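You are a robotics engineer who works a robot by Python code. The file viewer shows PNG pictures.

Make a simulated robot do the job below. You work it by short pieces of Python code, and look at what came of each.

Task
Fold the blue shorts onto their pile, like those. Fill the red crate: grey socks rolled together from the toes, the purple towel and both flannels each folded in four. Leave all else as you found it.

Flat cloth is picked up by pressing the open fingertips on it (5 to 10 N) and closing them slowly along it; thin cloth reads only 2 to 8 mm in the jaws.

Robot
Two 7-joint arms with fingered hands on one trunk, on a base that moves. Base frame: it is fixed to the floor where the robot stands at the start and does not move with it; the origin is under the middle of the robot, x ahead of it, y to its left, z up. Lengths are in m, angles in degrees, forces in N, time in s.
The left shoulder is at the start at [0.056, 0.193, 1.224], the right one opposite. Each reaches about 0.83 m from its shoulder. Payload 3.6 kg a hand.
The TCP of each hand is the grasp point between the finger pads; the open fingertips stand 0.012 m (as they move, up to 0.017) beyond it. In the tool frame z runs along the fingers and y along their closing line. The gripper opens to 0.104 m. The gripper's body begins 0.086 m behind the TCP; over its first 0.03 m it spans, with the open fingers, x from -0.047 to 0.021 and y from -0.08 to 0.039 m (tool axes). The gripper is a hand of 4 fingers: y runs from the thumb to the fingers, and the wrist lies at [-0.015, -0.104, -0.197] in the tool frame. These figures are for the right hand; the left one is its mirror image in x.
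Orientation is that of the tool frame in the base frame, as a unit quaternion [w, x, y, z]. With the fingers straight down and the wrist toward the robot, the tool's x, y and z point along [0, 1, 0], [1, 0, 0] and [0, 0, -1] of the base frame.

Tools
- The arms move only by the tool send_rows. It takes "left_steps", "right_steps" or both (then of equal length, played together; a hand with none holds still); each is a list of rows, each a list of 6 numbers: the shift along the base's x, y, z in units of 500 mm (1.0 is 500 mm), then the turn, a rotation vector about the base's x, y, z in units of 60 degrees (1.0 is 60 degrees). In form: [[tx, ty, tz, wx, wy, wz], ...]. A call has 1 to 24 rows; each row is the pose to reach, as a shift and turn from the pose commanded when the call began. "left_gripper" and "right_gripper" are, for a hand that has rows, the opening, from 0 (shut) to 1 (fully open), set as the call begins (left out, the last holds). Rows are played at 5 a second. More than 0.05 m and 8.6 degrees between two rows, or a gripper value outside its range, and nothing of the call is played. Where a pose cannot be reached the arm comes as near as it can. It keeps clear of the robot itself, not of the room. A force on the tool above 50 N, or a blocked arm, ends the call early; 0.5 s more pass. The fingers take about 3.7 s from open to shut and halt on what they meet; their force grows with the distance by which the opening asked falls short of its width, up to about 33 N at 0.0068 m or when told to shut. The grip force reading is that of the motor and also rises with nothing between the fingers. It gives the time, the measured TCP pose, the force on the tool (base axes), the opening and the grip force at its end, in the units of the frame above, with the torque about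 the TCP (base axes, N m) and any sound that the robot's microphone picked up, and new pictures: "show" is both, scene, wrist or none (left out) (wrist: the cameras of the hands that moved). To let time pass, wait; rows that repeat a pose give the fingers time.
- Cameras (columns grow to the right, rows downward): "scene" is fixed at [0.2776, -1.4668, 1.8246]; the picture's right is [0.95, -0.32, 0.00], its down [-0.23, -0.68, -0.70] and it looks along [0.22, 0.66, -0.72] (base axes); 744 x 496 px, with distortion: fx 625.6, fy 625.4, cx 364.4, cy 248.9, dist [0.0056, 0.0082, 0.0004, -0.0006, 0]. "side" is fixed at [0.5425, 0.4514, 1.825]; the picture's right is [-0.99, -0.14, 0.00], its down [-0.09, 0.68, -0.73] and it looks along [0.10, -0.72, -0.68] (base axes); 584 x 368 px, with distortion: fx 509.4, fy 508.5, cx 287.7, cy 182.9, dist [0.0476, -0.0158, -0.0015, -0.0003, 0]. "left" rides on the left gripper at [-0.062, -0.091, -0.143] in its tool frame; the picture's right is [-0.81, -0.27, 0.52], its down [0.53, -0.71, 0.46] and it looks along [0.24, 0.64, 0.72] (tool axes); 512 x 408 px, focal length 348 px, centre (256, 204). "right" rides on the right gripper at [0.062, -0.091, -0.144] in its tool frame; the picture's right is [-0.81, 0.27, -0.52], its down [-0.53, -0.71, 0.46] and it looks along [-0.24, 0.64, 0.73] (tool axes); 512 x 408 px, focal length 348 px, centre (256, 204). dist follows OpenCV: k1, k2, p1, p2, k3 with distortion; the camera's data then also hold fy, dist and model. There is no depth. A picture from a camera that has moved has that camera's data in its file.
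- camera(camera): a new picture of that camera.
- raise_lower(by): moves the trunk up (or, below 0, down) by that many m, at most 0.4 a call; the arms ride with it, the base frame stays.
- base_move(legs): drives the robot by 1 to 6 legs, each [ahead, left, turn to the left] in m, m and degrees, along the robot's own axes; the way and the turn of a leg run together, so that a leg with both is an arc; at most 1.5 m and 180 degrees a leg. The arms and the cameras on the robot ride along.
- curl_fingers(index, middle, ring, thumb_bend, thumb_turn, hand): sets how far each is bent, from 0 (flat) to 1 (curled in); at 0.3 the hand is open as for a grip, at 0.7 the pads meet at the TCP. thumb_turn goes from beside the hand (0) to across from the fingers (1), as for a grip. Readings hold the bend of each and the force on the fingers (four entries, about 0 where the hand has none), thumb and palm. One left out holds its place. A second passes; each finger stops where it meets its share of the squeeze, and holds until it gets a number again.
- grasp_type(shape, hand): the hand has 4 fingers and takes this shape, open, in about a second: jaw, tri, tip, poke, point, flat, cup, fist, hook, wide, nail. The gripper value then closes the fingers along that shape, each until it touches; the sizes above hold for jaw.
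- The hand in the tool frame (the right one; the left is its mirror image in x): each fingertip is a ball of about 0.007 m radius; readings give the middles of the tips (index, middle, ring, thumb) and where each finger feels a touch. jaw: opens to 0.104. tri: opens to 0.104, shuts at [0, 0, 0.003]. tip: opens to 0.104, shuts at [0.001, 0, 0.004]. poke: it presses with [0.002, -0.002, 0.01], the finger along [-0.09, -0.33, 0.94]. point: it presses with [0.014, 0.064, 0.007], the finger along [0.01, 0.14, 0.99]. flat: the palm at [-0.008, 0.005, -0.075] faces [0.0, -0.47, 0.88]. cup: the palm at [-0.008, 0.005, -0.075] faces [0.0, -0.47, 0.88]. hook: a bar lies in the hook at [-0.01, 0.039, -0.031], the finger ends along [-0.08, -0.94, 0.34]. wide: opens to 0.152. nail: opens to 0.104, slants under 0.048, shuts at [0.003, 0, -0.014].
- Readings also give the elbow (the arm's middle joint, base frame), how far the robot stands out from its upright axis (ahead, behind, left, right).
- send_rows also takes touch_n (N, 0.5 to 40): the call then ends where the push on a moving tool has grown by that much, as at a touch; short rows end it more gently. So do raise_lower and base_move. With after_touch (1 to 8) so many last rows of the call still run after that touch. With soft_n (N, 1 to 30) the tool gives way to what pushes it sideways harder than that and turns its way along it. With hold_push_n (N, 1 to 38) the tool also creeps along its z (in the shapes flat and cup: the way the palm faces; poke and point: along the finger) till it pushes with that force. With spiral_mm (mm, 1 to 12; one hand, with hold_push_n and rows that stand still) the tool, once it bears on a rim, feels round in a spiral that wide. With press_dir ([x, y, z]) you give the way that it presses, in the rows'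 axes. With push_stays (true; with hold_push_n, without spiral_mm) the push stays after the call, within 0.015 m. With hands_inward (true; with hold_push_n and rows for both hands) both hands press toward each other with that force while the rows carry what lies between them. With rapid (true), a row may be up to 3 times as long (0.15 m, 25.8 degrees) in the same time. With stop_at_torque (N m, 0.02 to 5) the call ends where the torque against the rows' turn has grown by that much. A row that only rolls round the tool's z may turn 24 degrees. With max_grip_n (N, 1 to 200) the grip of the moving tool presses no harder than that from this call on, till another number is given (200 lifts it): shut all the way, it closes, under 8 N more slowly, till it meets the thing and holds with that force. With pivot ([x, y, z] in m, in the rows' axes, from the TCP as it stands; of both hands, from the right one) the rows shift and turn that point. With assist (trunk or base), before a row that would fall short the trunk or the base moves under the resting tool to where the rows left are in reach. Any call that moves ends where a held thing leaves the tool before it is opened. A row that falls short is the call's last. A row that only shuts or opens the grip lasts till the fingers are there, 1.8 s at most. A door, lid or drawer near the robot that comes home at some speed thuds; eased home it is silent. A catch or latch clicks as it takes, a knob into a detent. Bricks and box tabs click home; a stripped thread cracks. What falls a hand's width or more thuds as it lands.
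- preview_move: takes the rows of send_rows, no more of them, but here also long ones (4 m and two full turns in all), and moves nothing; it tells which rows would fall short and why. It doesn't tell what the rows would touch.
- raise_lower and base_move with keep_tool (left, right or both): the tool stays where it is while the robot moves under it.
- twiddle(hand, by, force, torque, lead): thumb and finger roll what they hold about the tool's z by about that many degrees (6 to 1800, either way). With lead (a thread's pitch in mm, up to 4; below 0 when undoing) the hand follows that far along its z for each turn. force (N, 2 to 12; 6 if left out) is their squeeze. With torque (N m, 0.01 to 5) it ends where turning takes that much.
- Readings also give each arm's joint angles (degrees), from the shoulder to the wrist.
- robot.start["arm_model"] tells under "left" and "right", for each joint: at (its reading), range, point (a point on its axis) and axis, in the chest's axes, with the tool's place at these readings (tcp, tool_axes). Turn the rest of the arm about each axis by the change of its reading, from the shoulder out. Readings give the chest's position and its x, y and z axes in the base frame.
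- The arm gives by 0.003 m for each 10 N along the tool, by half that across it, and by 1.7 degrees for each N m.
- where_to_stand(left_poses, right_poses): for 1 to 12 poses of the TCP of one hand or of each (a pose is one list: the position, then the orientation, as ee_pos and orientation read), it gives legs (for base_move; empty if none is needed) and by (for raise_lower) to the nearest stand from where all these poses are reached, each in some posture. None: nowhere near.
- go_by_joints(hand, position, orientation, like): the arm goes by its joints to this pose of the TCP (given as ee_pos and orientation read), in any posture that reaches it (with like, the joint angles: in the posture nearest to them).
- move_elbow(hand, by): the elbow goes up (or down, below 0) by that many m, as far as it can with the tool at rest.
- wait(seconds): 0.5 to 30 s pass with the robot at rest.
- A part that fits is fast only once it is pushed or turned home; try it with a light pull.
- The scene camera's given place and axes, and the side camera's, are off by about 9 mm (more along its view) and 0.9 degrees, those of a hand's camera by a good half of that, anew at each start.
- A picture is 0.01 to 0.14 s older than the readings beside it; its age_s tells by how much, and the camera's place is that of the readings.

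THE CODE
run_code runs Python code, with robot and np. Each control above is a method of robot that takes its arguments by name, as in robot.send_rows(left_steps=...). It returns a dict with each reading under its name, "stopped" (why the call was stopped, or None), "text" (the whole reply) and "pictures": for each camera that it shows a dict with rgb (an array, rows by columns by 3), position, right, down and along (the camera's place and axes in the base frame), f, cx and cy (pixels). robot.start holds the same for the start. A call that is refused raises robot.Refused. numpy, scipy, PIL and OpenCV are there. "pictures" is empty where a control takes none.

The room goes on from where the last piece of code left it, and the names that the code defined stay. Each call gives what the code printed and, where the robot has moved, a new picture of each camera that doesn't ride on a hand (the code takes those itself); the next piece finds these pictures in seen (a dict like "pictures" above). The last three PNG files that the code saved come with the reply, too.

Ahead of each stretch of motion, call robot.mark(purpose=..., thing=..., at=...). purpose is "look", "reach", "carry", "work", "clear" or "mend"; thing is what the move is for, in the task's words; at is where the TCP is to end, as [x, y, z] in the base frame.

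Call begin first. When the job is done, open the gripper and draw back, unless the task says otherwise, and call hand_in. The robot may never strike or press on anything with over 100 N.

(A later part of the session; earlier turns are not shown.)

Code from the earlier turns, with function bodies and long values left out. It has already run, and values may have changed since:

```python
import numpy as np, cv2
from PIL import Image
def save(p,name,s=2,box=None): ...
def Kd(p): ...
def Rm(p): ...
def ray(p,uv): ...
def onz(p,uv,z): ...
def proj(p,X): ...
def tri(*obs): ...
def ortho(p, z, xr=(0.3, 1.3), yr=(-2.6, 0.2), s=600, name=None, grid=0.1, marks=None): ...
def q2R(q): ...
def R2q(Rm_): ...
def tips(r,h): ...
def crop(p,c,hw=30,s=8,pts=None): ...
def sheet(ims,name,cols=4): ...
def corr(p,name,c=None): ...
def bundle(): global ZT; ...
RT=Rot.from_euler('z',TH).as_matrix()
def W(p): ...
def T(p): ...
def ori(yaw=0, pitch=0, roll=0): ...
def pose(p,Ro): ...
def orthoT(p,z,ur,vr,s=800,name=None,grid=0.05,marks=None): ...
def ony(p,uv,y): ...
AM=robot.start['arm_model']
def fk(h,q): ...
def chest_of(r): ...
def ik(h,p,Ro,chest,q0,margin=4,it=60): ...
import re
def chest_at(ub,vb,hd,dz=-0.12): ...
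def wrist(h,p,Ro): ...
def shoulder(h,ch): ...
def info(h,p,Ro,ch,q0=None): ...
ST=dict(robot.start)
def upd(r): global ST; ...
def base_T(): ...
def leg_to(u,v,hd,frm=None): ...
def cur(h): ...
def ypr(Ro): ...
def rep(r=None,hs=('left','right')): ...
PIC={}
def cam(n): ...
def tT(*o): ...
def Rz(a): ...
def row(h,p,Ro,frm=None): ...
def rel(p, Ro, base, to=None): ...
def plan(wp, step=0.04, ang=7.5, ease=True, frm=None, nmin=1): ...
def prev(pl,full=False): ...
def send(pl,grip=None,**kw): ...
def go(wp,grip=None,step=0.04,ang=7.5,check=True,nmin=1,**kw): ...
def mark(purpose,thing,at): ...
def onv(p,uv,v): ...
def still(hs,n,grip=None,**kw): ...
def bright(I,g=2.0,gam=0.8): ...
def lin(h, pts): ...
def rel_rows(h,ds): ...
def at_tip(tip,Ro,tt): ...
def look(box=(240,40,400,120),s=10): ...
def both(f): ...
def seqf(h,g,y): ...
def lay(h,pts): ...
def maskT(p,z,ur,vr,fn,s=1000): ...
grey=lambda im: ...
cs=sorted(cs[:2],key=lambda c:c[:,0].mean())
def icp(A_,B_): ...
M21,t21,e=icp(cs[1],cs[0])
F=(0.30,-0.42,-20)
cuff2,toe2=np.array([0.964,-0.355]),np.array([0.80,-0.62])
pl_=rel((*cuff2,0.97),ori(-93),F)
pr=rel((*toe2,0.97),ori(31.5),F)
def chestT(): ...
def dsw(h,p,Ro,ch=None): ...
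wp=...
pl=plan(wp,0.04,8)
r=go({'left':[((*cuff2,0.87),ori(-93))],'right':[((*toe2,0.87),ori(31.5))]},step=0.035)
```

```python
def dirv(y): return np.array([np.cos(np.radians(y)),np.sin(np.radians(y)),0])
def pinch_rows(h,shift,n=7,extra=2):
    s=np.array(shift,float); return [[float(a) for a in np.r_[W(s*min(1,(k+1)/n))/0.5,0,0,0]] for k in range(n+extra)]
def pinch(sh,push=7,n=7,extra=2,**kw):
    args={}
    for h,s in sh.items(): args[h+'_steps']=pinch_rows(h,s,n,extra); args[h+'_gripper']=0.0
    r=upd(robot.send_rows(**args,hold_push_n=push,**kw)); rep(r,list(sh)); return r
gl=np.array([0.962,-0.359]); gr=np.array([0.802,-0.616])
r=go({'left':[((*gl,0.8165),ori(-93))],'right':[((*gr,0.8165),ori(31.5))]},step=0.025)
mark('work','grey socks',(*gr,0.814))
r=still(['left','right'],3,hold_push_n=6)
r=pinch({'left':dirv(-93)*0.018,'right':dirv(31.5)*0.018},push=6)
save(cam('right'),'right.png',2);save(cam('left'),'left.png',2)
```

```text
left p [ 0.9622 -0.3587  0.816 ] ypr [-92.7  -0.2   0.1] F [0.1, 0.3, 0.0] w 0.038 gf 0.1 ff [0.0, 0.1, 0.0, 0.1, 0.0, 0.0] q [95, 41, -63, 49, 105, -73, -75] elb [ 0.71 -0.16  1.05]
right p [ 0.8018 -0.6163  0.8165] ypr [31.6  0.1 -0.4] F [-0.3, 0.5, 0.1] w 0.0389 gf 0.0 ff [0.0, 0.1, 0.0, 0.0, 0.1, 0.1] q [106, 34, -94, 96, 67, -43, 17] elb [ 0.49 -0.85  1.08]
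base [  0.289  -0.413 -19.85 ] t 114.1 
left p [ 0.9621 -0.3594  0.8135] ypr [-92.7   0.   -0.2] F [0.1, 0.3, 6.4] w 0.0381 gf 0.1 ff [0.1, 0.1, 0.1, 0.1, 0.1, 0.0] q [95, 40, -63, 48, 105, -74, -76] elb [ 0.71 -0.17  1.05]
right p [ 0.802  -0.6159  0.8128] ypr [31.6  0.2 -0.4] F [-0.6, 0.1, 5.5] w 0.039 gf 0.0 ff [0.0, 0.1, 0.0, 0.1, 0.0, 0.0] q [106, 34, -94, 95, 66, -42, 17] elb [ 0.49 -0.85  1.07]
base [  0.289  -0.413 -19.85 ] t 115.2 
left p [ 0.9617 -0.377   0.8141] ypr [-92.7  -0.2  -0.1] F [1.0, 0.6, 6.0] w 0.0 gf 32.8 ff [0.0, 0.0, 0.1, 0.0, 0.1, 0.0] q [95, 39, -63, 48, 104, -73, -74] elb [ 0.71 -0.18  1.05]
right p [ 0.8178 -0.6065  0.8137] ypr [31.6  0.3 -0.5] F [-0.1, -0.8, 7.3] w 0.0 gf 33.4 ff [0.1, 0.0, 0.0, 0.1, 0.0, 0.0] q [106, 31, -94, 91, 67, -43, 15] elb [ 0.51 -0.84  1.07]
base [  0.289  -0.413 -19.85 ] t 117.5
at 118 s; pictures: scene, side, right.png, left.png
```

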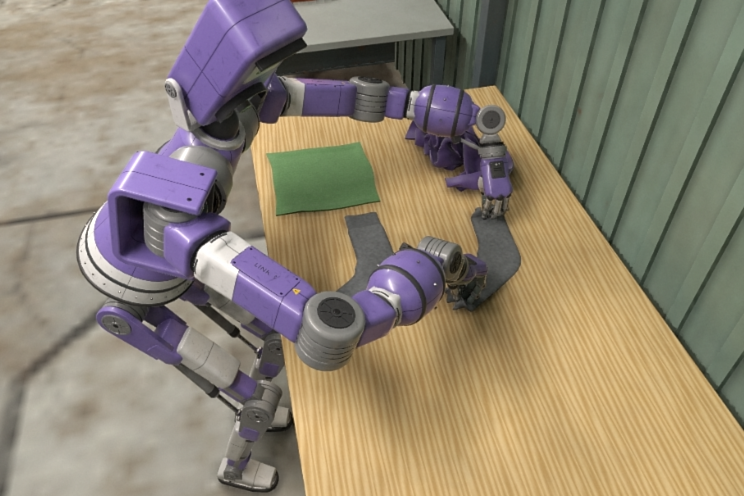

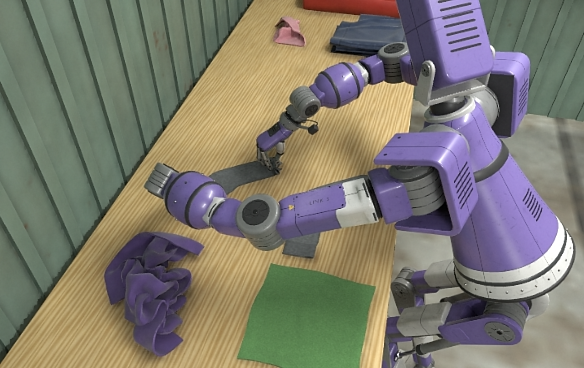

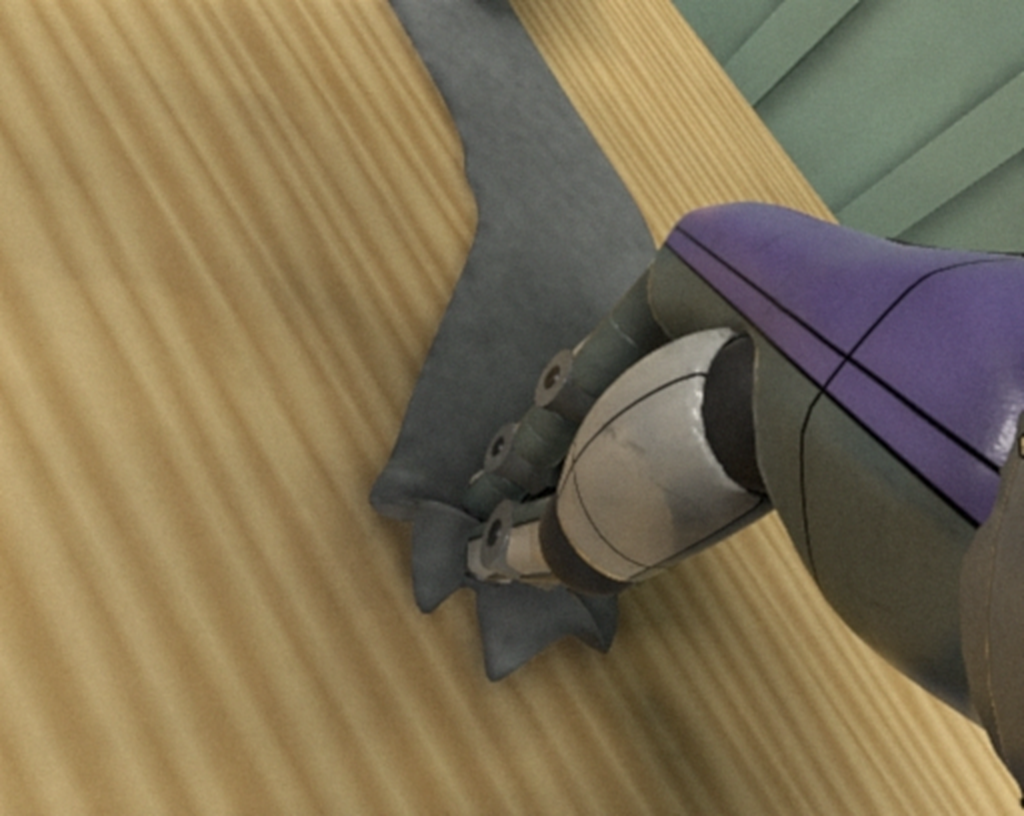

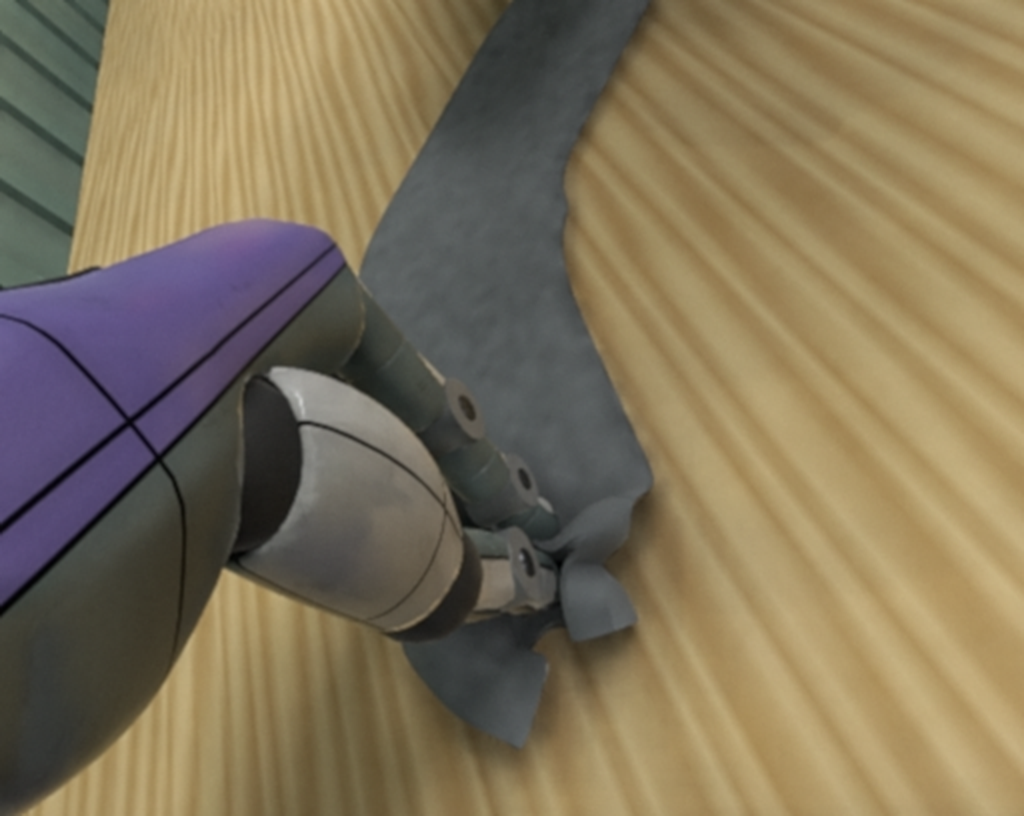

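```python
tl=np.r_[M21@cur('left')[0][:2]+t21,0.82]; tr=np.r_[M21@cur('right')[0][:2]+t21,0.82]; print(tl,tr)
def strokes(G,h='right',rev=False,p0=45,p1=-55):
    s=[]
    for (u,v,y) in ((0.52,-0.61,35.5),(0.62,-0.54,45),(0.66,-0.47,80),(0.665,-0.36,90)):
        for k,pt in enumerate(np.linspace(p0,p1,5)):
            c=np.array([u,v,0.83])+dirv(y)*0.012*k
            s.append(rel(c,ori(y-180,-pt) if rev else ori(y,pt),G))
    return s
def short(t):
    m=re.findall(r'(left|right) hand would fall short: row ([\d, ]+) \(([^;]*);',t); return m or t[:30]
for G in ((0.15,-0.30,-30),(0.10,-0.35,-20),(0.05,-0.45,-10),(0.15,-0.2,-40),(0.1,-0.25,-30),(0.05,-0.35,-20)):
    a=prev({'left':[rel(tl+[0,0,.1],ori(-89),G),rel(tl,ori(-89),G)],'right':[rel(tr+[0,0,.1],ori(35.5),G),rel(tr,ori(35.5),G)]},True)
    s=[rel(tr,ori(35.5),G)]+strokes(G)
    b=prev({'right':s,'left':[rel((0.62,-0.02,1.0),ori(-50),G)]*len(s)},True)
    print(G,short(a),short(b))
```

```text
[ 0.6646 -0.3526  0.82  ] [ 0.5369 -0.5915  0.82  ]
(0.15, -0.3, -30) every row is in reach [('right', '11, 12, 16, 17, 20, 21', 'row 11: joint 2 at its end (1 is at the shoulder)')]
(0.1, -0.35, -20) every row is in reach [('right', '11, 12, 16, 17, 18, 20, 21', 'row 11: joint 2 at its end (1 is at the shoulder)')]
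(0.05, -0.45, -10) every row is in reach [('right', '11, 12, 15, 16, 17, 18, 19, 20, 21', 'row 11: the arm is stretched')]
(0.15, -0.2, -40) every row is in reach [('right', '11, 12, 13, 14, 15, 16, 17, 18, 19, 20, 21', 'row 11: joint 2 at its end (1 is at the shoulder)')]
(0.1, -0.25, -30) every row is in reach [('right', '11, 12, 13, 14, 15, 16, 17, 18, 19, 20, 21', 'row 11: the arm is stretched')]
(0.05, -0.35, -20) every row is in reach [('right', '10, 11, 12, 13, 14, 15, 16, 17, 18, 19, 20, 21', 'row 10: the arm is stretched')]
at 118 s; pictures: scene, side
```

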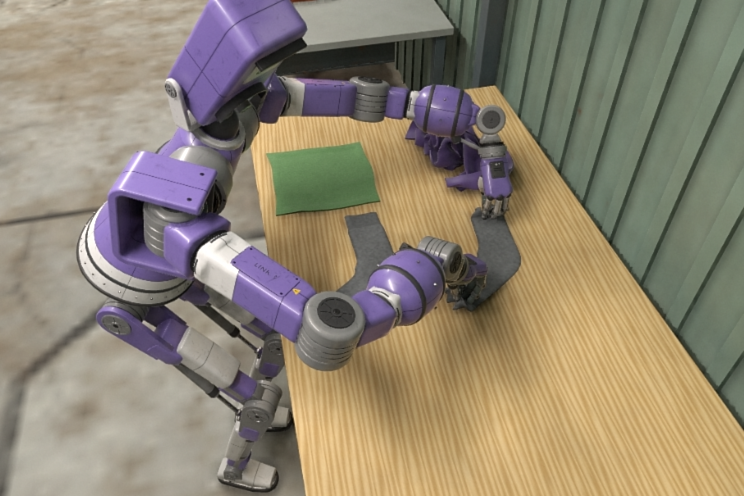

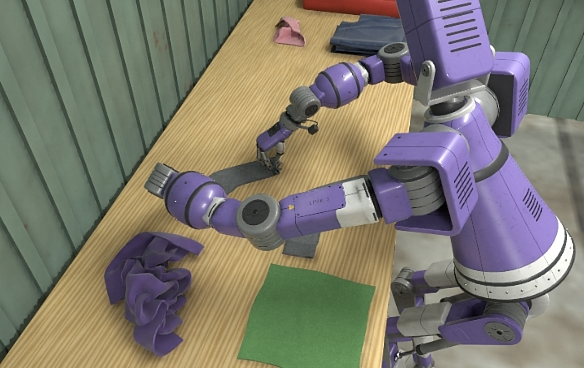

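```python
for G in ((0.18,-0.36,-20),(0.2,-0.4,-15),(0.16,-0.42,-10),(0.2,-0.38,-8),(0.16,-0.38,0),(0.2,-0.33,-15)):
    a=prev({'left':[rel(tl+[0,0,.1],ori(-89),G),rel(tl,ori(-89),G)],'right':[rel(tr+[0,0,.1],ori(35.5),G),rel(tr,ori(35.5),G)]},True)
    s=[rel(tr,ori(35.5),G)]+strokes(G)
    b=prev({'right':s,'left':[rel((0.62,0.0,1.0),ori(-50),G)]*len(s)},True)
    print(G,short(a),short(b))
```

```text
(0.18, -0.36, -20) every row is in reach [('right', '21', 'row 21: joint 2 at its end (1 is at the shoulder)')]
(0.2, -0.4, -15) every row is in reach [('right', '21', 'row 21: joint 2 at its end (1 is at the shoulder)')]
(0.16, -0.42, -10) every row is in reach [('right', '21', 'row 21: joint 2 at its end (1 is at the shoulder)')]
(0.2, -0.38, -8) [('right', '1', 'row 1: joint 4 at its end (1 is at the shoulder)')] [('right', '21', 'row 21: joint 2 at its end (1 is at the shoulder)')]
(0.16, -0.38, 0) every row is in reach every row is in reach
(0.2, -0.33, -15) every row is in reach every row is in reach
at 118 s; pictures: scene, side
```

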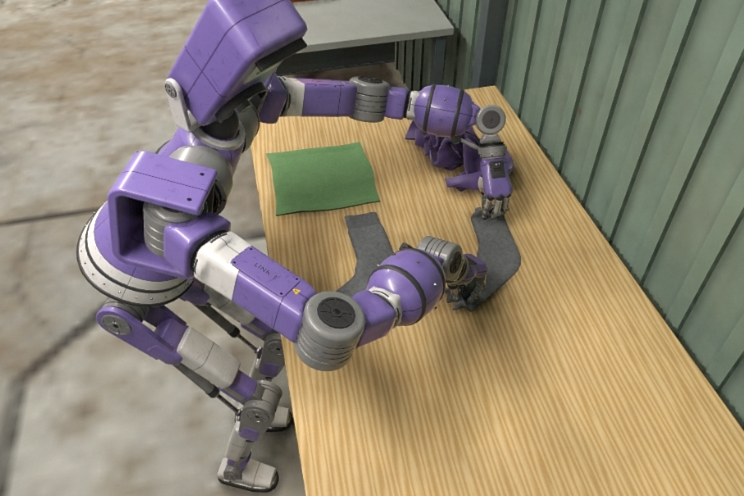

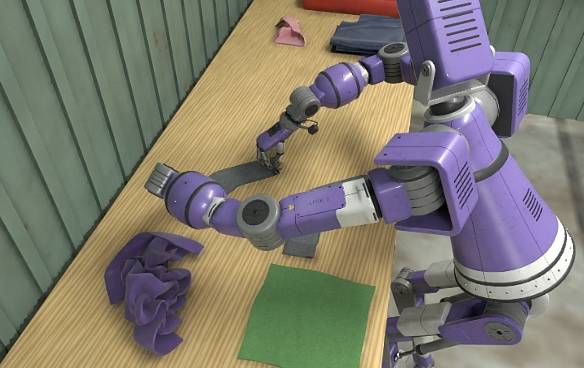

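```python
mark('carry','grey socks',tr)
pl0,pr0=cur('left')[0],cur('right')[0]
r=go({'left':[(pl0+[-0.005,0,0.05],None),(pl0+[-0.06,-0.03,0.135],None)],'right':[(pr0+[-0.005,0,0.05],None),(pr0+[-0.06,-0.03,0.135],None)]},step=0.025)
r=upd(robot.base_move(legs=[leg_to(0.17,-0.37,-15)])); rep(r)
save(cam('right'),'right.png',2);save(cam('left'),'left.png',2)
```

```text
left p [ 0.9004 -0.4067  0.9462] ypr [-92.7  -0.3  -0.1] F [-0.4, 0.2, 0.1] w 0.0 gf 33.5 ff [0.0, 0.1, 0.1, 0.0, 0.0, 0.0] q [102, 50, -62, 80, 103, -77, -47] elb [ 0.7  -0.12  1.09]
right p [ 0.7569 -0.6371  0.9448] ypr [31.6  0.2 -0.4] F [-0.2, 0.6, 0.0] w 0.0 gf 32.9 ff [0.0, 0.1, 0.1, 0.0, 0.0, 0.0] q [118, 45, -88, 111, 78, -56, 18] elb [ 0.46 -0.89  1.14]
base [  0.289  -0.413 -19.85 ] t 119.8 
left p [ 0.7774 -0.3112  0.9463] ypr [-87.7  -0.3  -0.4] F [-0.3, -0.1, 0.0] w 0.0 gf 32.5 ff [0.0, 0.0, 0.0, 0.0, 0.0, 0.0] q [102, 50, -62, 80, 103, -77, -47] elb [ 0.56 -0.04  1.09]
right p [ 0.6541 -0.5524  0.9448] ypr [36.4  0.1 -0.4] F [-0.3, 0.2, 0.1] w 0.0 gf 33.1 ff [0.1, 0.0, 0.0, 0.1, 0.0, 0.1] q [118, 45, -88, 111, 78, -56, 18] elb [ 0.38 -0.83  1.14]
base [  0.173  -0.372 -14.85 ] t 121.5
at 122 s; pictures: scene, side, right.png, left.png
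```

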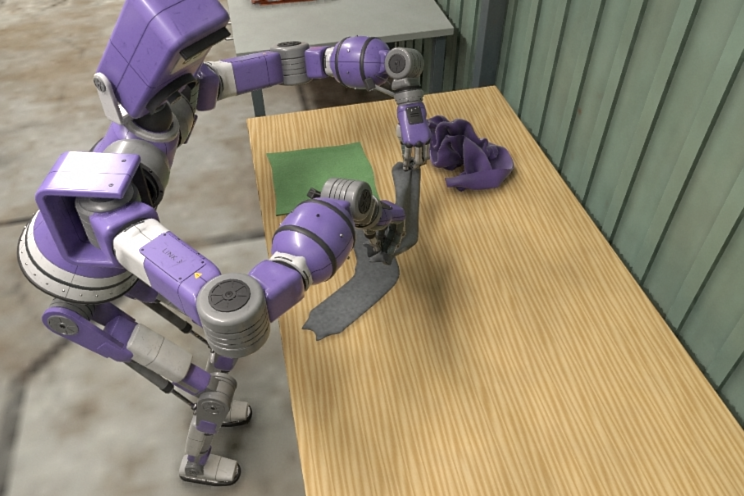

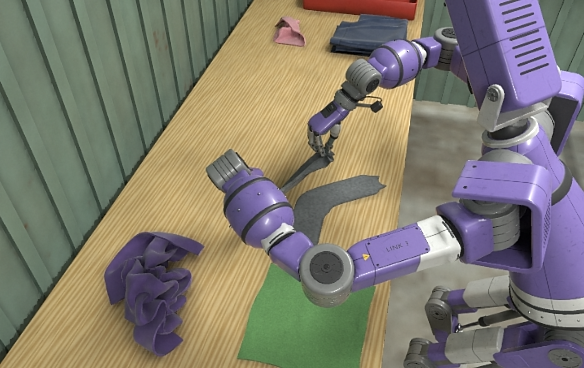

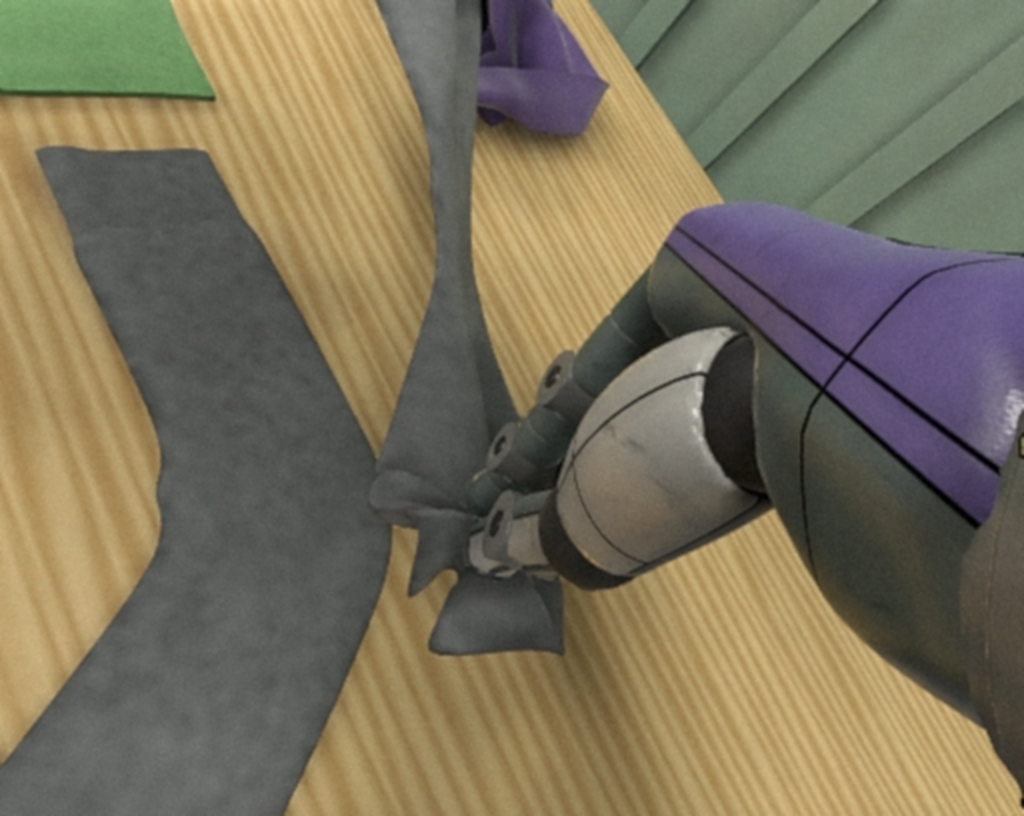

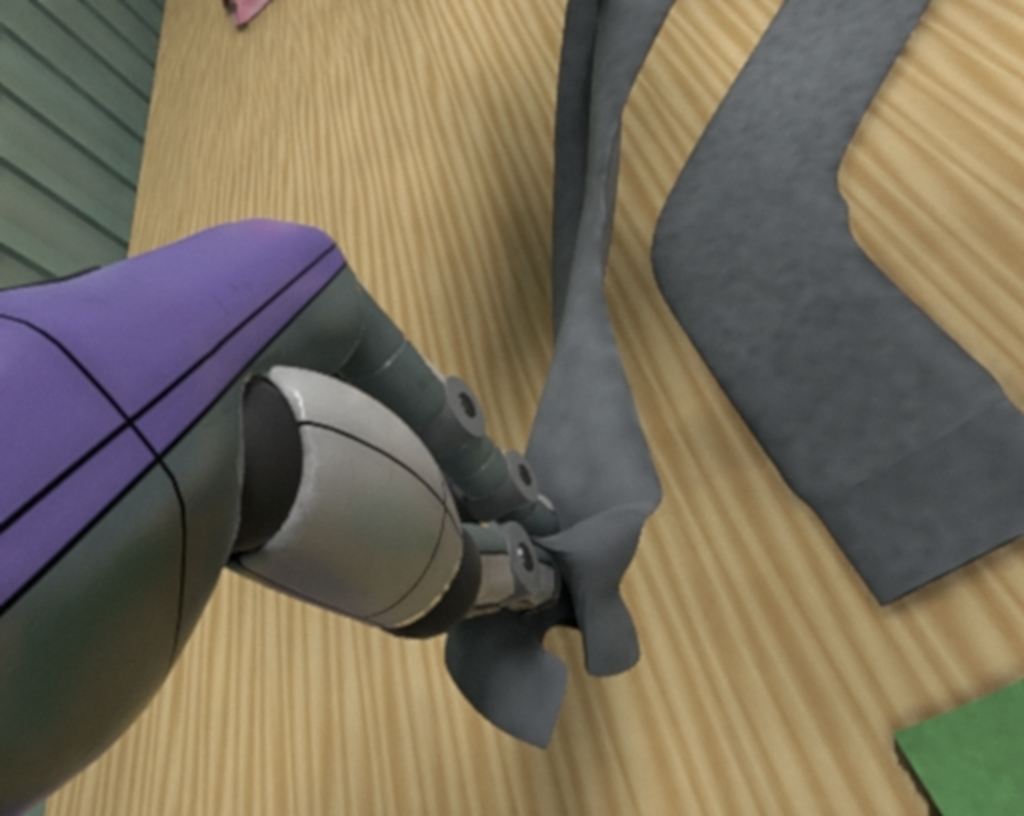

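```python
n_=np.array([0.882,-0.471,0])
def path(t,y): return [(np.r_[(t+n_*a)[:2],z],ori(y)) for a,z in ((0.13,0.935),(0.105,0.905),(0.055,0.868),(0.0,0.823))]
r=go({'left':path(tl,-88.7),'right':path(tr,35.6)},step=0.018)
save(cam('right'),'right.png',2);save(cam('left'),'left.png',2)
sheet([orthoT(PIC[n],0.81,(0.45,0.78),(-0.70,-0.27),1600,marks=cs[0][::25]) for n in ('left','right')],'o1.png')
```

```text
left p [ 0.6648 -0.353   0.8228] ypr [-88.8   0.2  -0.1] F [0.0, 0.2, 0.1] w 0.0 gf 32.7 ff [0.0, 0.0, 0.0, 0.0, 0.0, 0.0] q [84, 56, -67, 106, 90, -56, -34] elb [ 0.51 -0.01  1.04]
right p [ 0.5372 -0.5912  0.8226] ypr [35.5  0.1 -0.1] F [-0.1, 0.2, 0.4] w 0.0 gf 32.9 ff [0.0, 0.0, 0.0, 0.1, 0.1, 0.0] q [100, 64, -94, 130, 53, -45, 26] elb [ 0.27 -0.87  1.08]
base [  0.173  -0.371 -14.85 ] t 126.9
at 127 s; pictures: scene, side, right.png, left.png, o1.png
```

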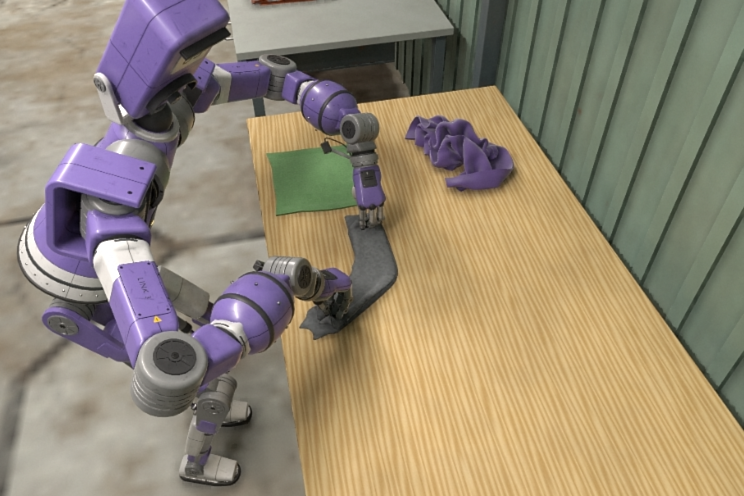

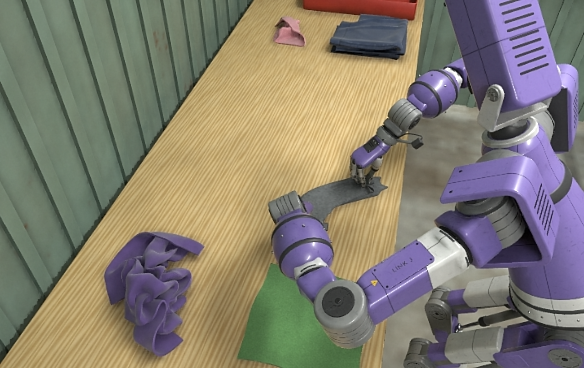

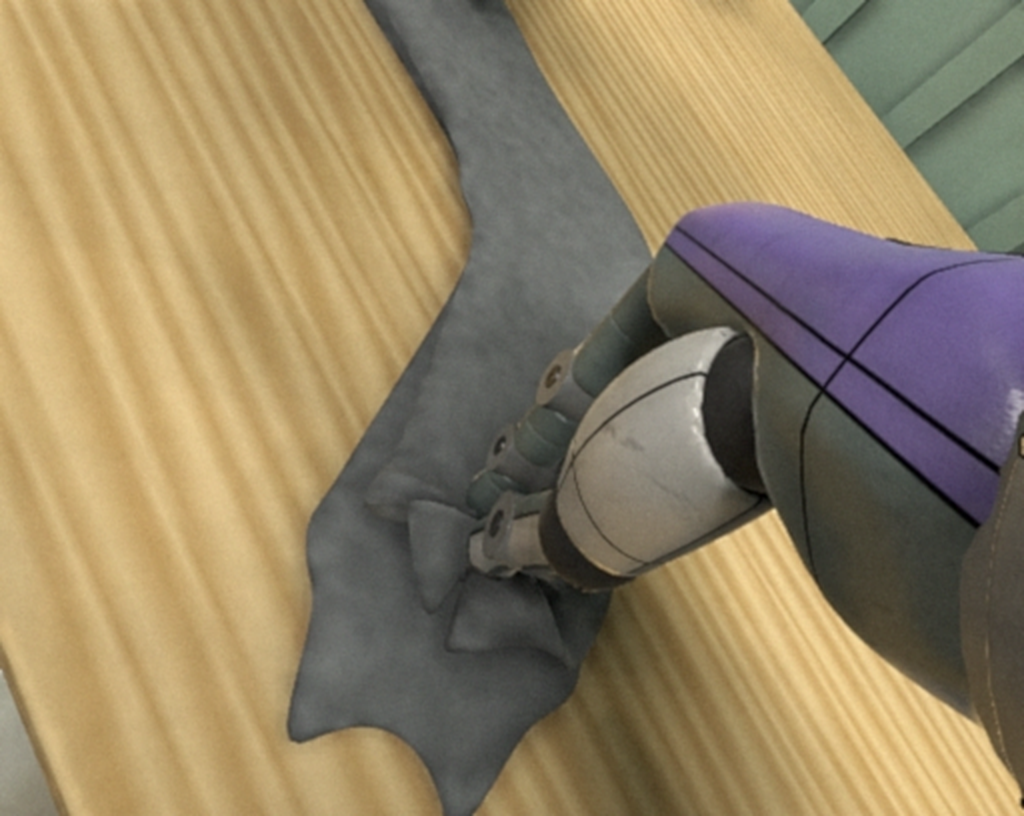

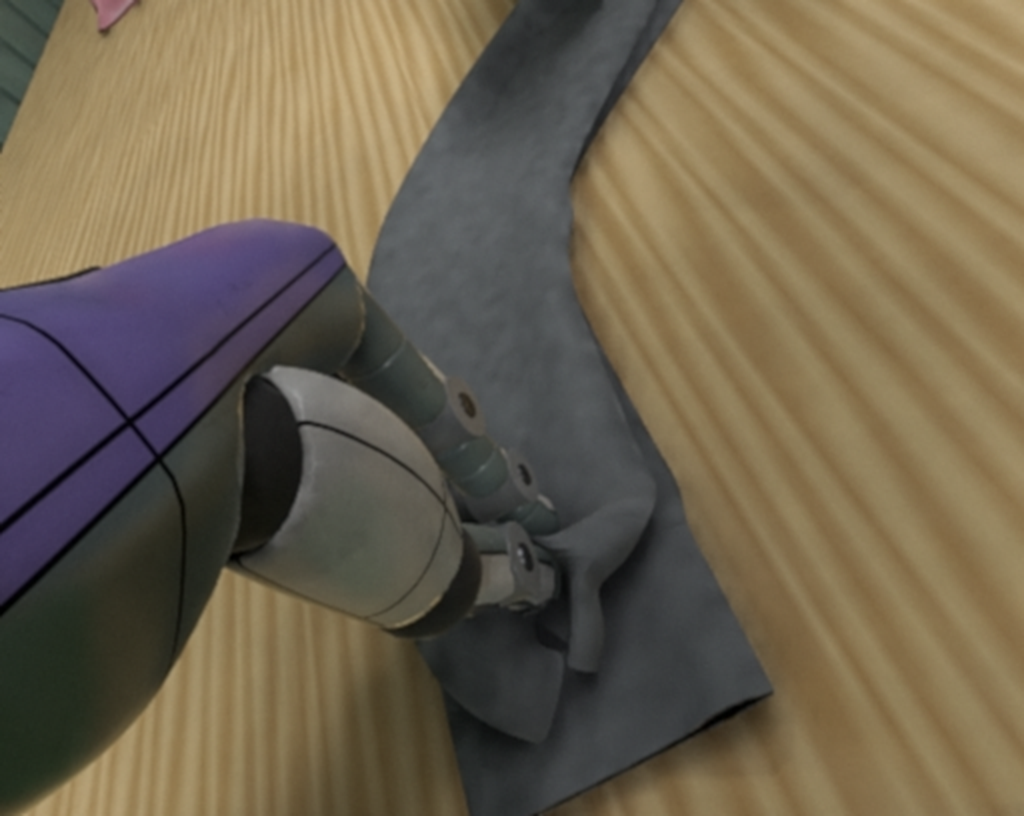

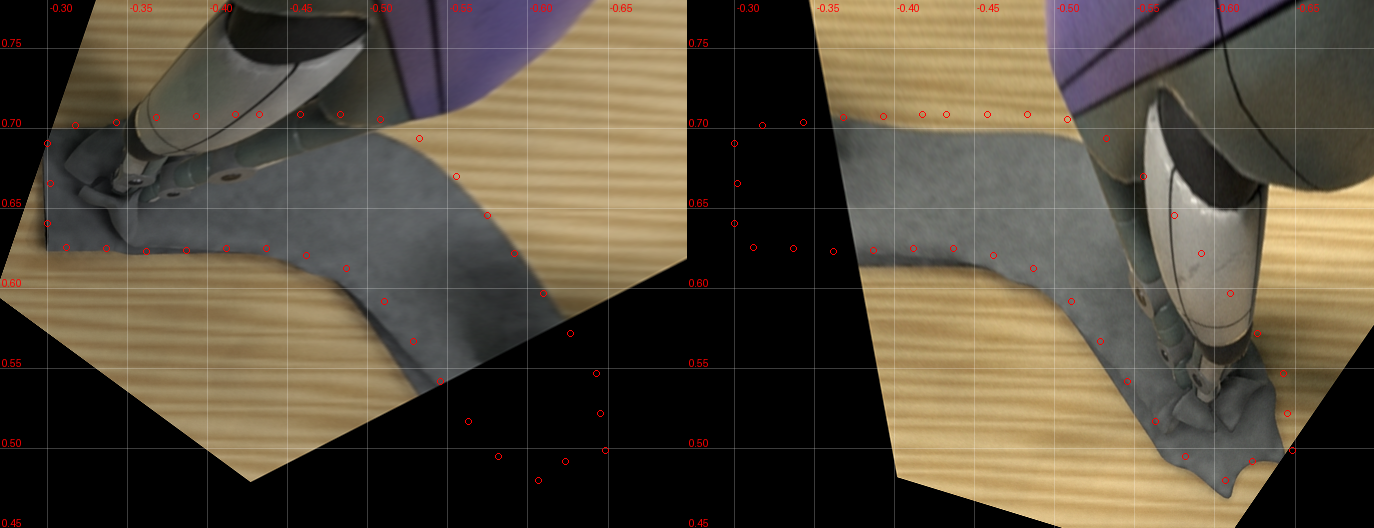

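```python
mark('clear','grey socks',(0.50,-0.62,0.87))
def rel_open(h,y):
    d=-dirv(y)
    return rel_rows(h,[d*a+[0,0,z] for a,z in ((0.003,-0.003),(0.006,-0.004),(0.009,-0.004),(0.012,-0.004),(0.015,-0.004),(0.018,-0.004),(0.021,-0.003),(0.024,0.004),(0.026,0.02),(0.028,0.045),(0.028,0.06))])
pl={'left':rel_open('left',-88.7),'right':rel_open('right',35.6)}
t=prev(pl); print(t); assert 'every row' in t
r=send(pl,grip={'left':0.4,'right':0.4}); rep(r)
save(cam('right'),'right.png',2);save(cam('left'),'left.png',2)
sheet([orthoT(PIC[n],0.81,(0.45,0.78),(-0.70,-0.27),1600) for n in ('left','right')],'o1.png')
```

```text
every row is in reach
left p [ 0.6638 -0.3246  0.8827] ypr [-88.8   0.2  -0.1] F [-0.1, 0.4, 0.2] w 0.043 gf 0.0 ff [0.0, 0.0, 0.0, 0.0, 0.0, 0.1] q [90, 63, -64, 111, 97, -62, -34] elb [0.51 0.01 1.07]
right p [ 0.514  -0.6079  0.8831] ypr [35.5  0.1 -0.1] F [-0.5, 0.7, 0.2] w 0.0418 gf 0.1 ff [0.0, 0.0, 0.1, 0.0, 0.0, 0.1] q [106, 72, -89, 138, 65, -50, 21] elb [ 0.24 -0.89  1.11]
base [  0.173  -0.371 -14.85 ] t 129.6
at 130 s; pictures: scene, side, right.png, left.png, o1.png
```

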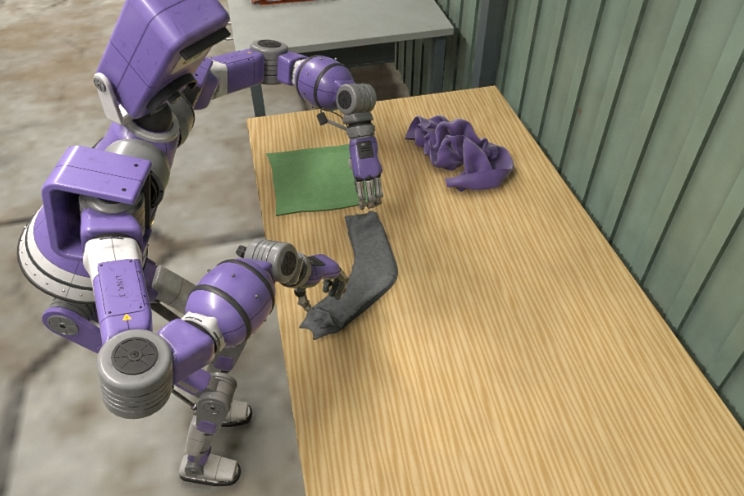

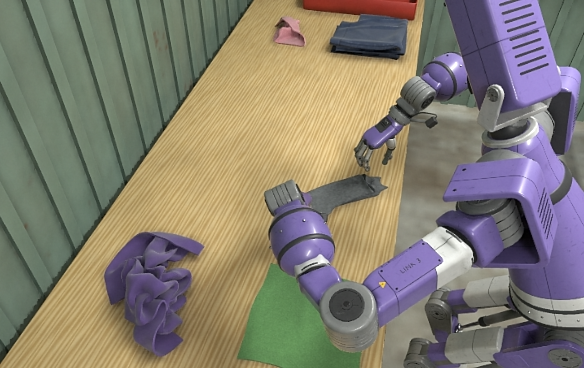

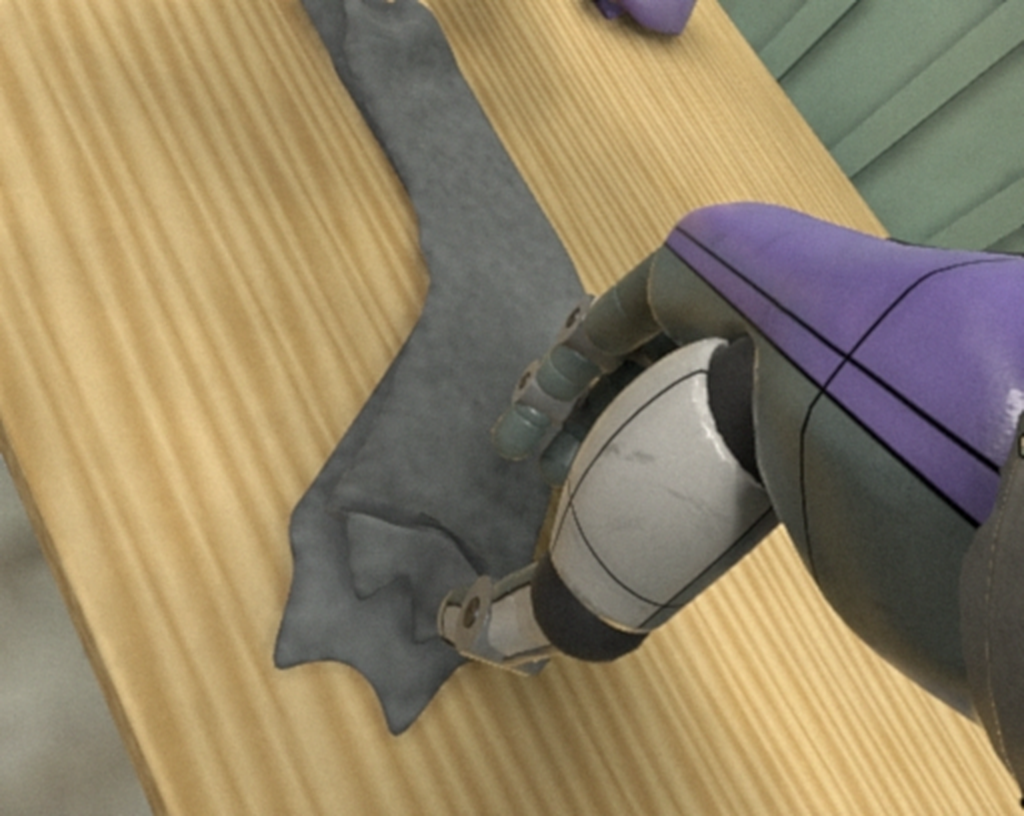

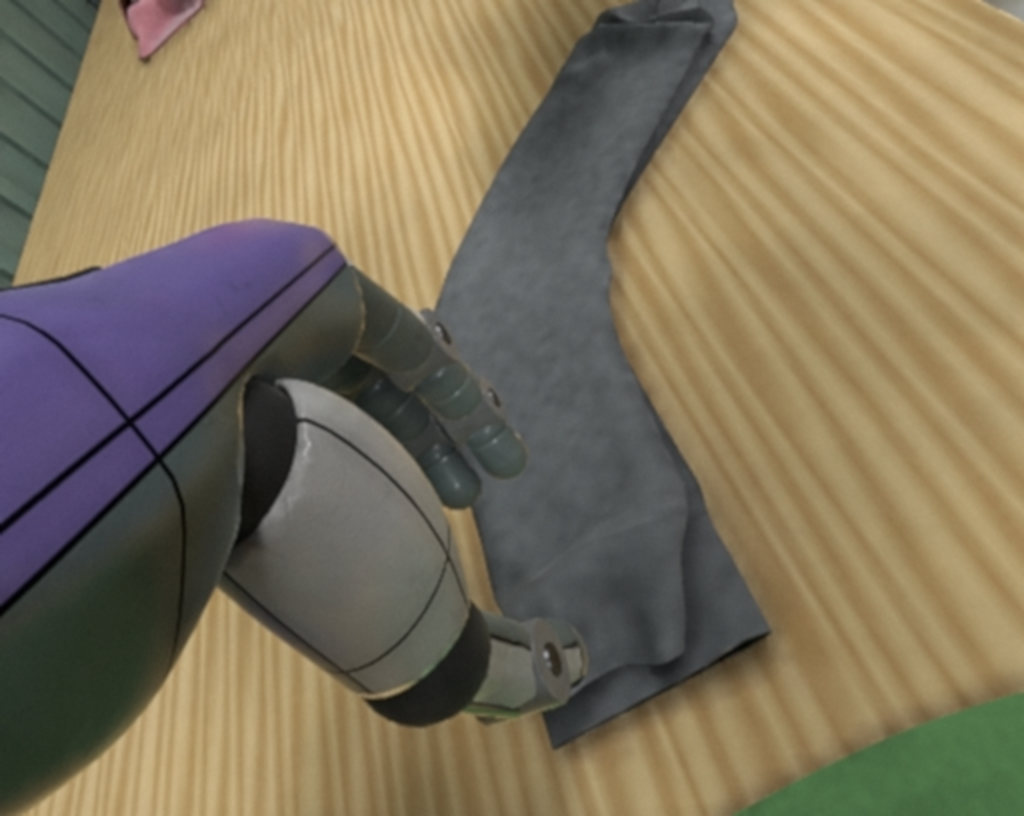

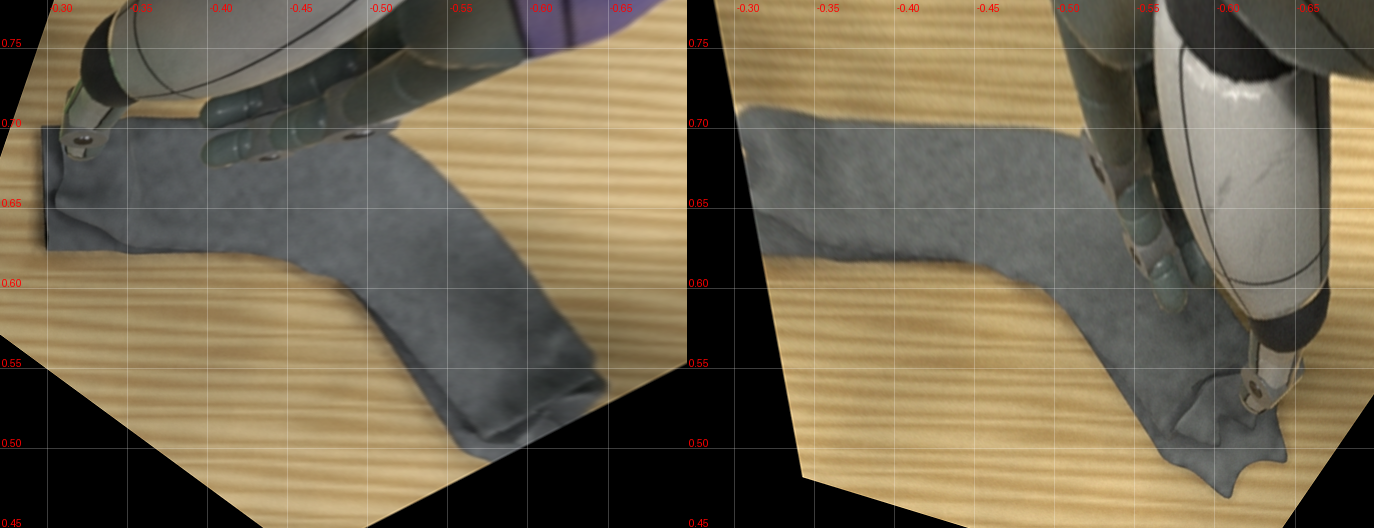

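```python
toe=np.array([0.489,-0.619,0]); d35=dirv(35.5)
def sp(s,z): return toe+d35*s+[0,0,z]
mark('work','grey socks',sp(0.118,0.83))
r=go({'right':[(sp(0.026,0.817),ori(35.5))]},step=0.025)
r=still(['right'],3,hold_push_n=7)
r=pinch({'right':d35*0.016},push=7,n=8)
save(cam('right'),'a.png',2)
r=go({'right':[(sp(0.05,0.838),ori(35.5,-10)),(sp(0.085,0.852),ori(35.5,-32)),(sp(0.118,0.832),ori(35.5,-52))]},step=0.015,ang=7)
save(cam('left'),'left.png',2)
def zoomS(c,hw=0.13,s=7):
    p=cam('scene'); q=cam('side'); out=[]
    for im in (p,q):
        a=proj(im,W(c)); k=int(hw*im['f']/np.linalg.norm(W(c)-im['position']))
        I=Image.fromarray(im['rgb']).crop((int(a[0])-k,int(a[1])-k,int(a[0])+k,int(a[1])+k)).resize((700,700),Image.BICUBIC); out.append(bright(I,1.3))
    sheet(out,'zoom.png',2)
zoomS(sp(0.1,0.82))
```

```text
right p [ 0.5106 -0.6034  0.8162] ypr [35.5  0.1 -0.1] F [-0.4, 0.1, 0.9] w 0.0418 gf 0.2 ff [0.0, 0.1, 0.0, 0.0, 0.0, 0.0] q [98, 69, -95, 134, 51, -42, 25] elb [ 0.24 -0.88  1.09]
base [  0.173  -0.371 -14.85 ] t 130.8 
right p [ 0.511  -0.6033  0.8146] ypr [35.5  0.3 -0.2] F [-0.5, 0.1, 5.1] w 0.0415 gf 0.1 ff [0.0, 0.0, 0.1, 0.0, 0.0, 0.1] q [98, 69, -95, 134, 50, -42, 26] elb [ 0.24 -0.88  1.09]
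base [  0.173  -0.371 -14.85 ] t 131.8 
right p [ 0.5236 -0.594   0.8146] ypr [35.6  0.2  0.1] F [-1.1, -0.1, 7.6] w 0.0 gf 32.9 ff [0.0, 0.0, 0.1, 0.1, 0.1, 0.0] q [98, 66, -95, 132, 51, -43, 26] elb [ 0.26 -0.88  1.08]
base [  0.173  -0.371 -14.85 ] t 134.3 
right p [ 0.5848 -0.5515  0.8291] ypr [ 35.8 -52.3  -0.1] F [-0.5, 0.4, 0.1] w 0.0 gf 33.0 ff [0.0, 0.0, 0.0, 0.0, 0.1, 0.1] q [112, 16, -99, 82, 88, -92, 16] elb [ 0.47 -0.71  1.1 ]
base [  0.173  -0.371 -14.85 ] t 136.9
at 137 s; pictures: scene, side, a.png, left.png, zoom.png
```

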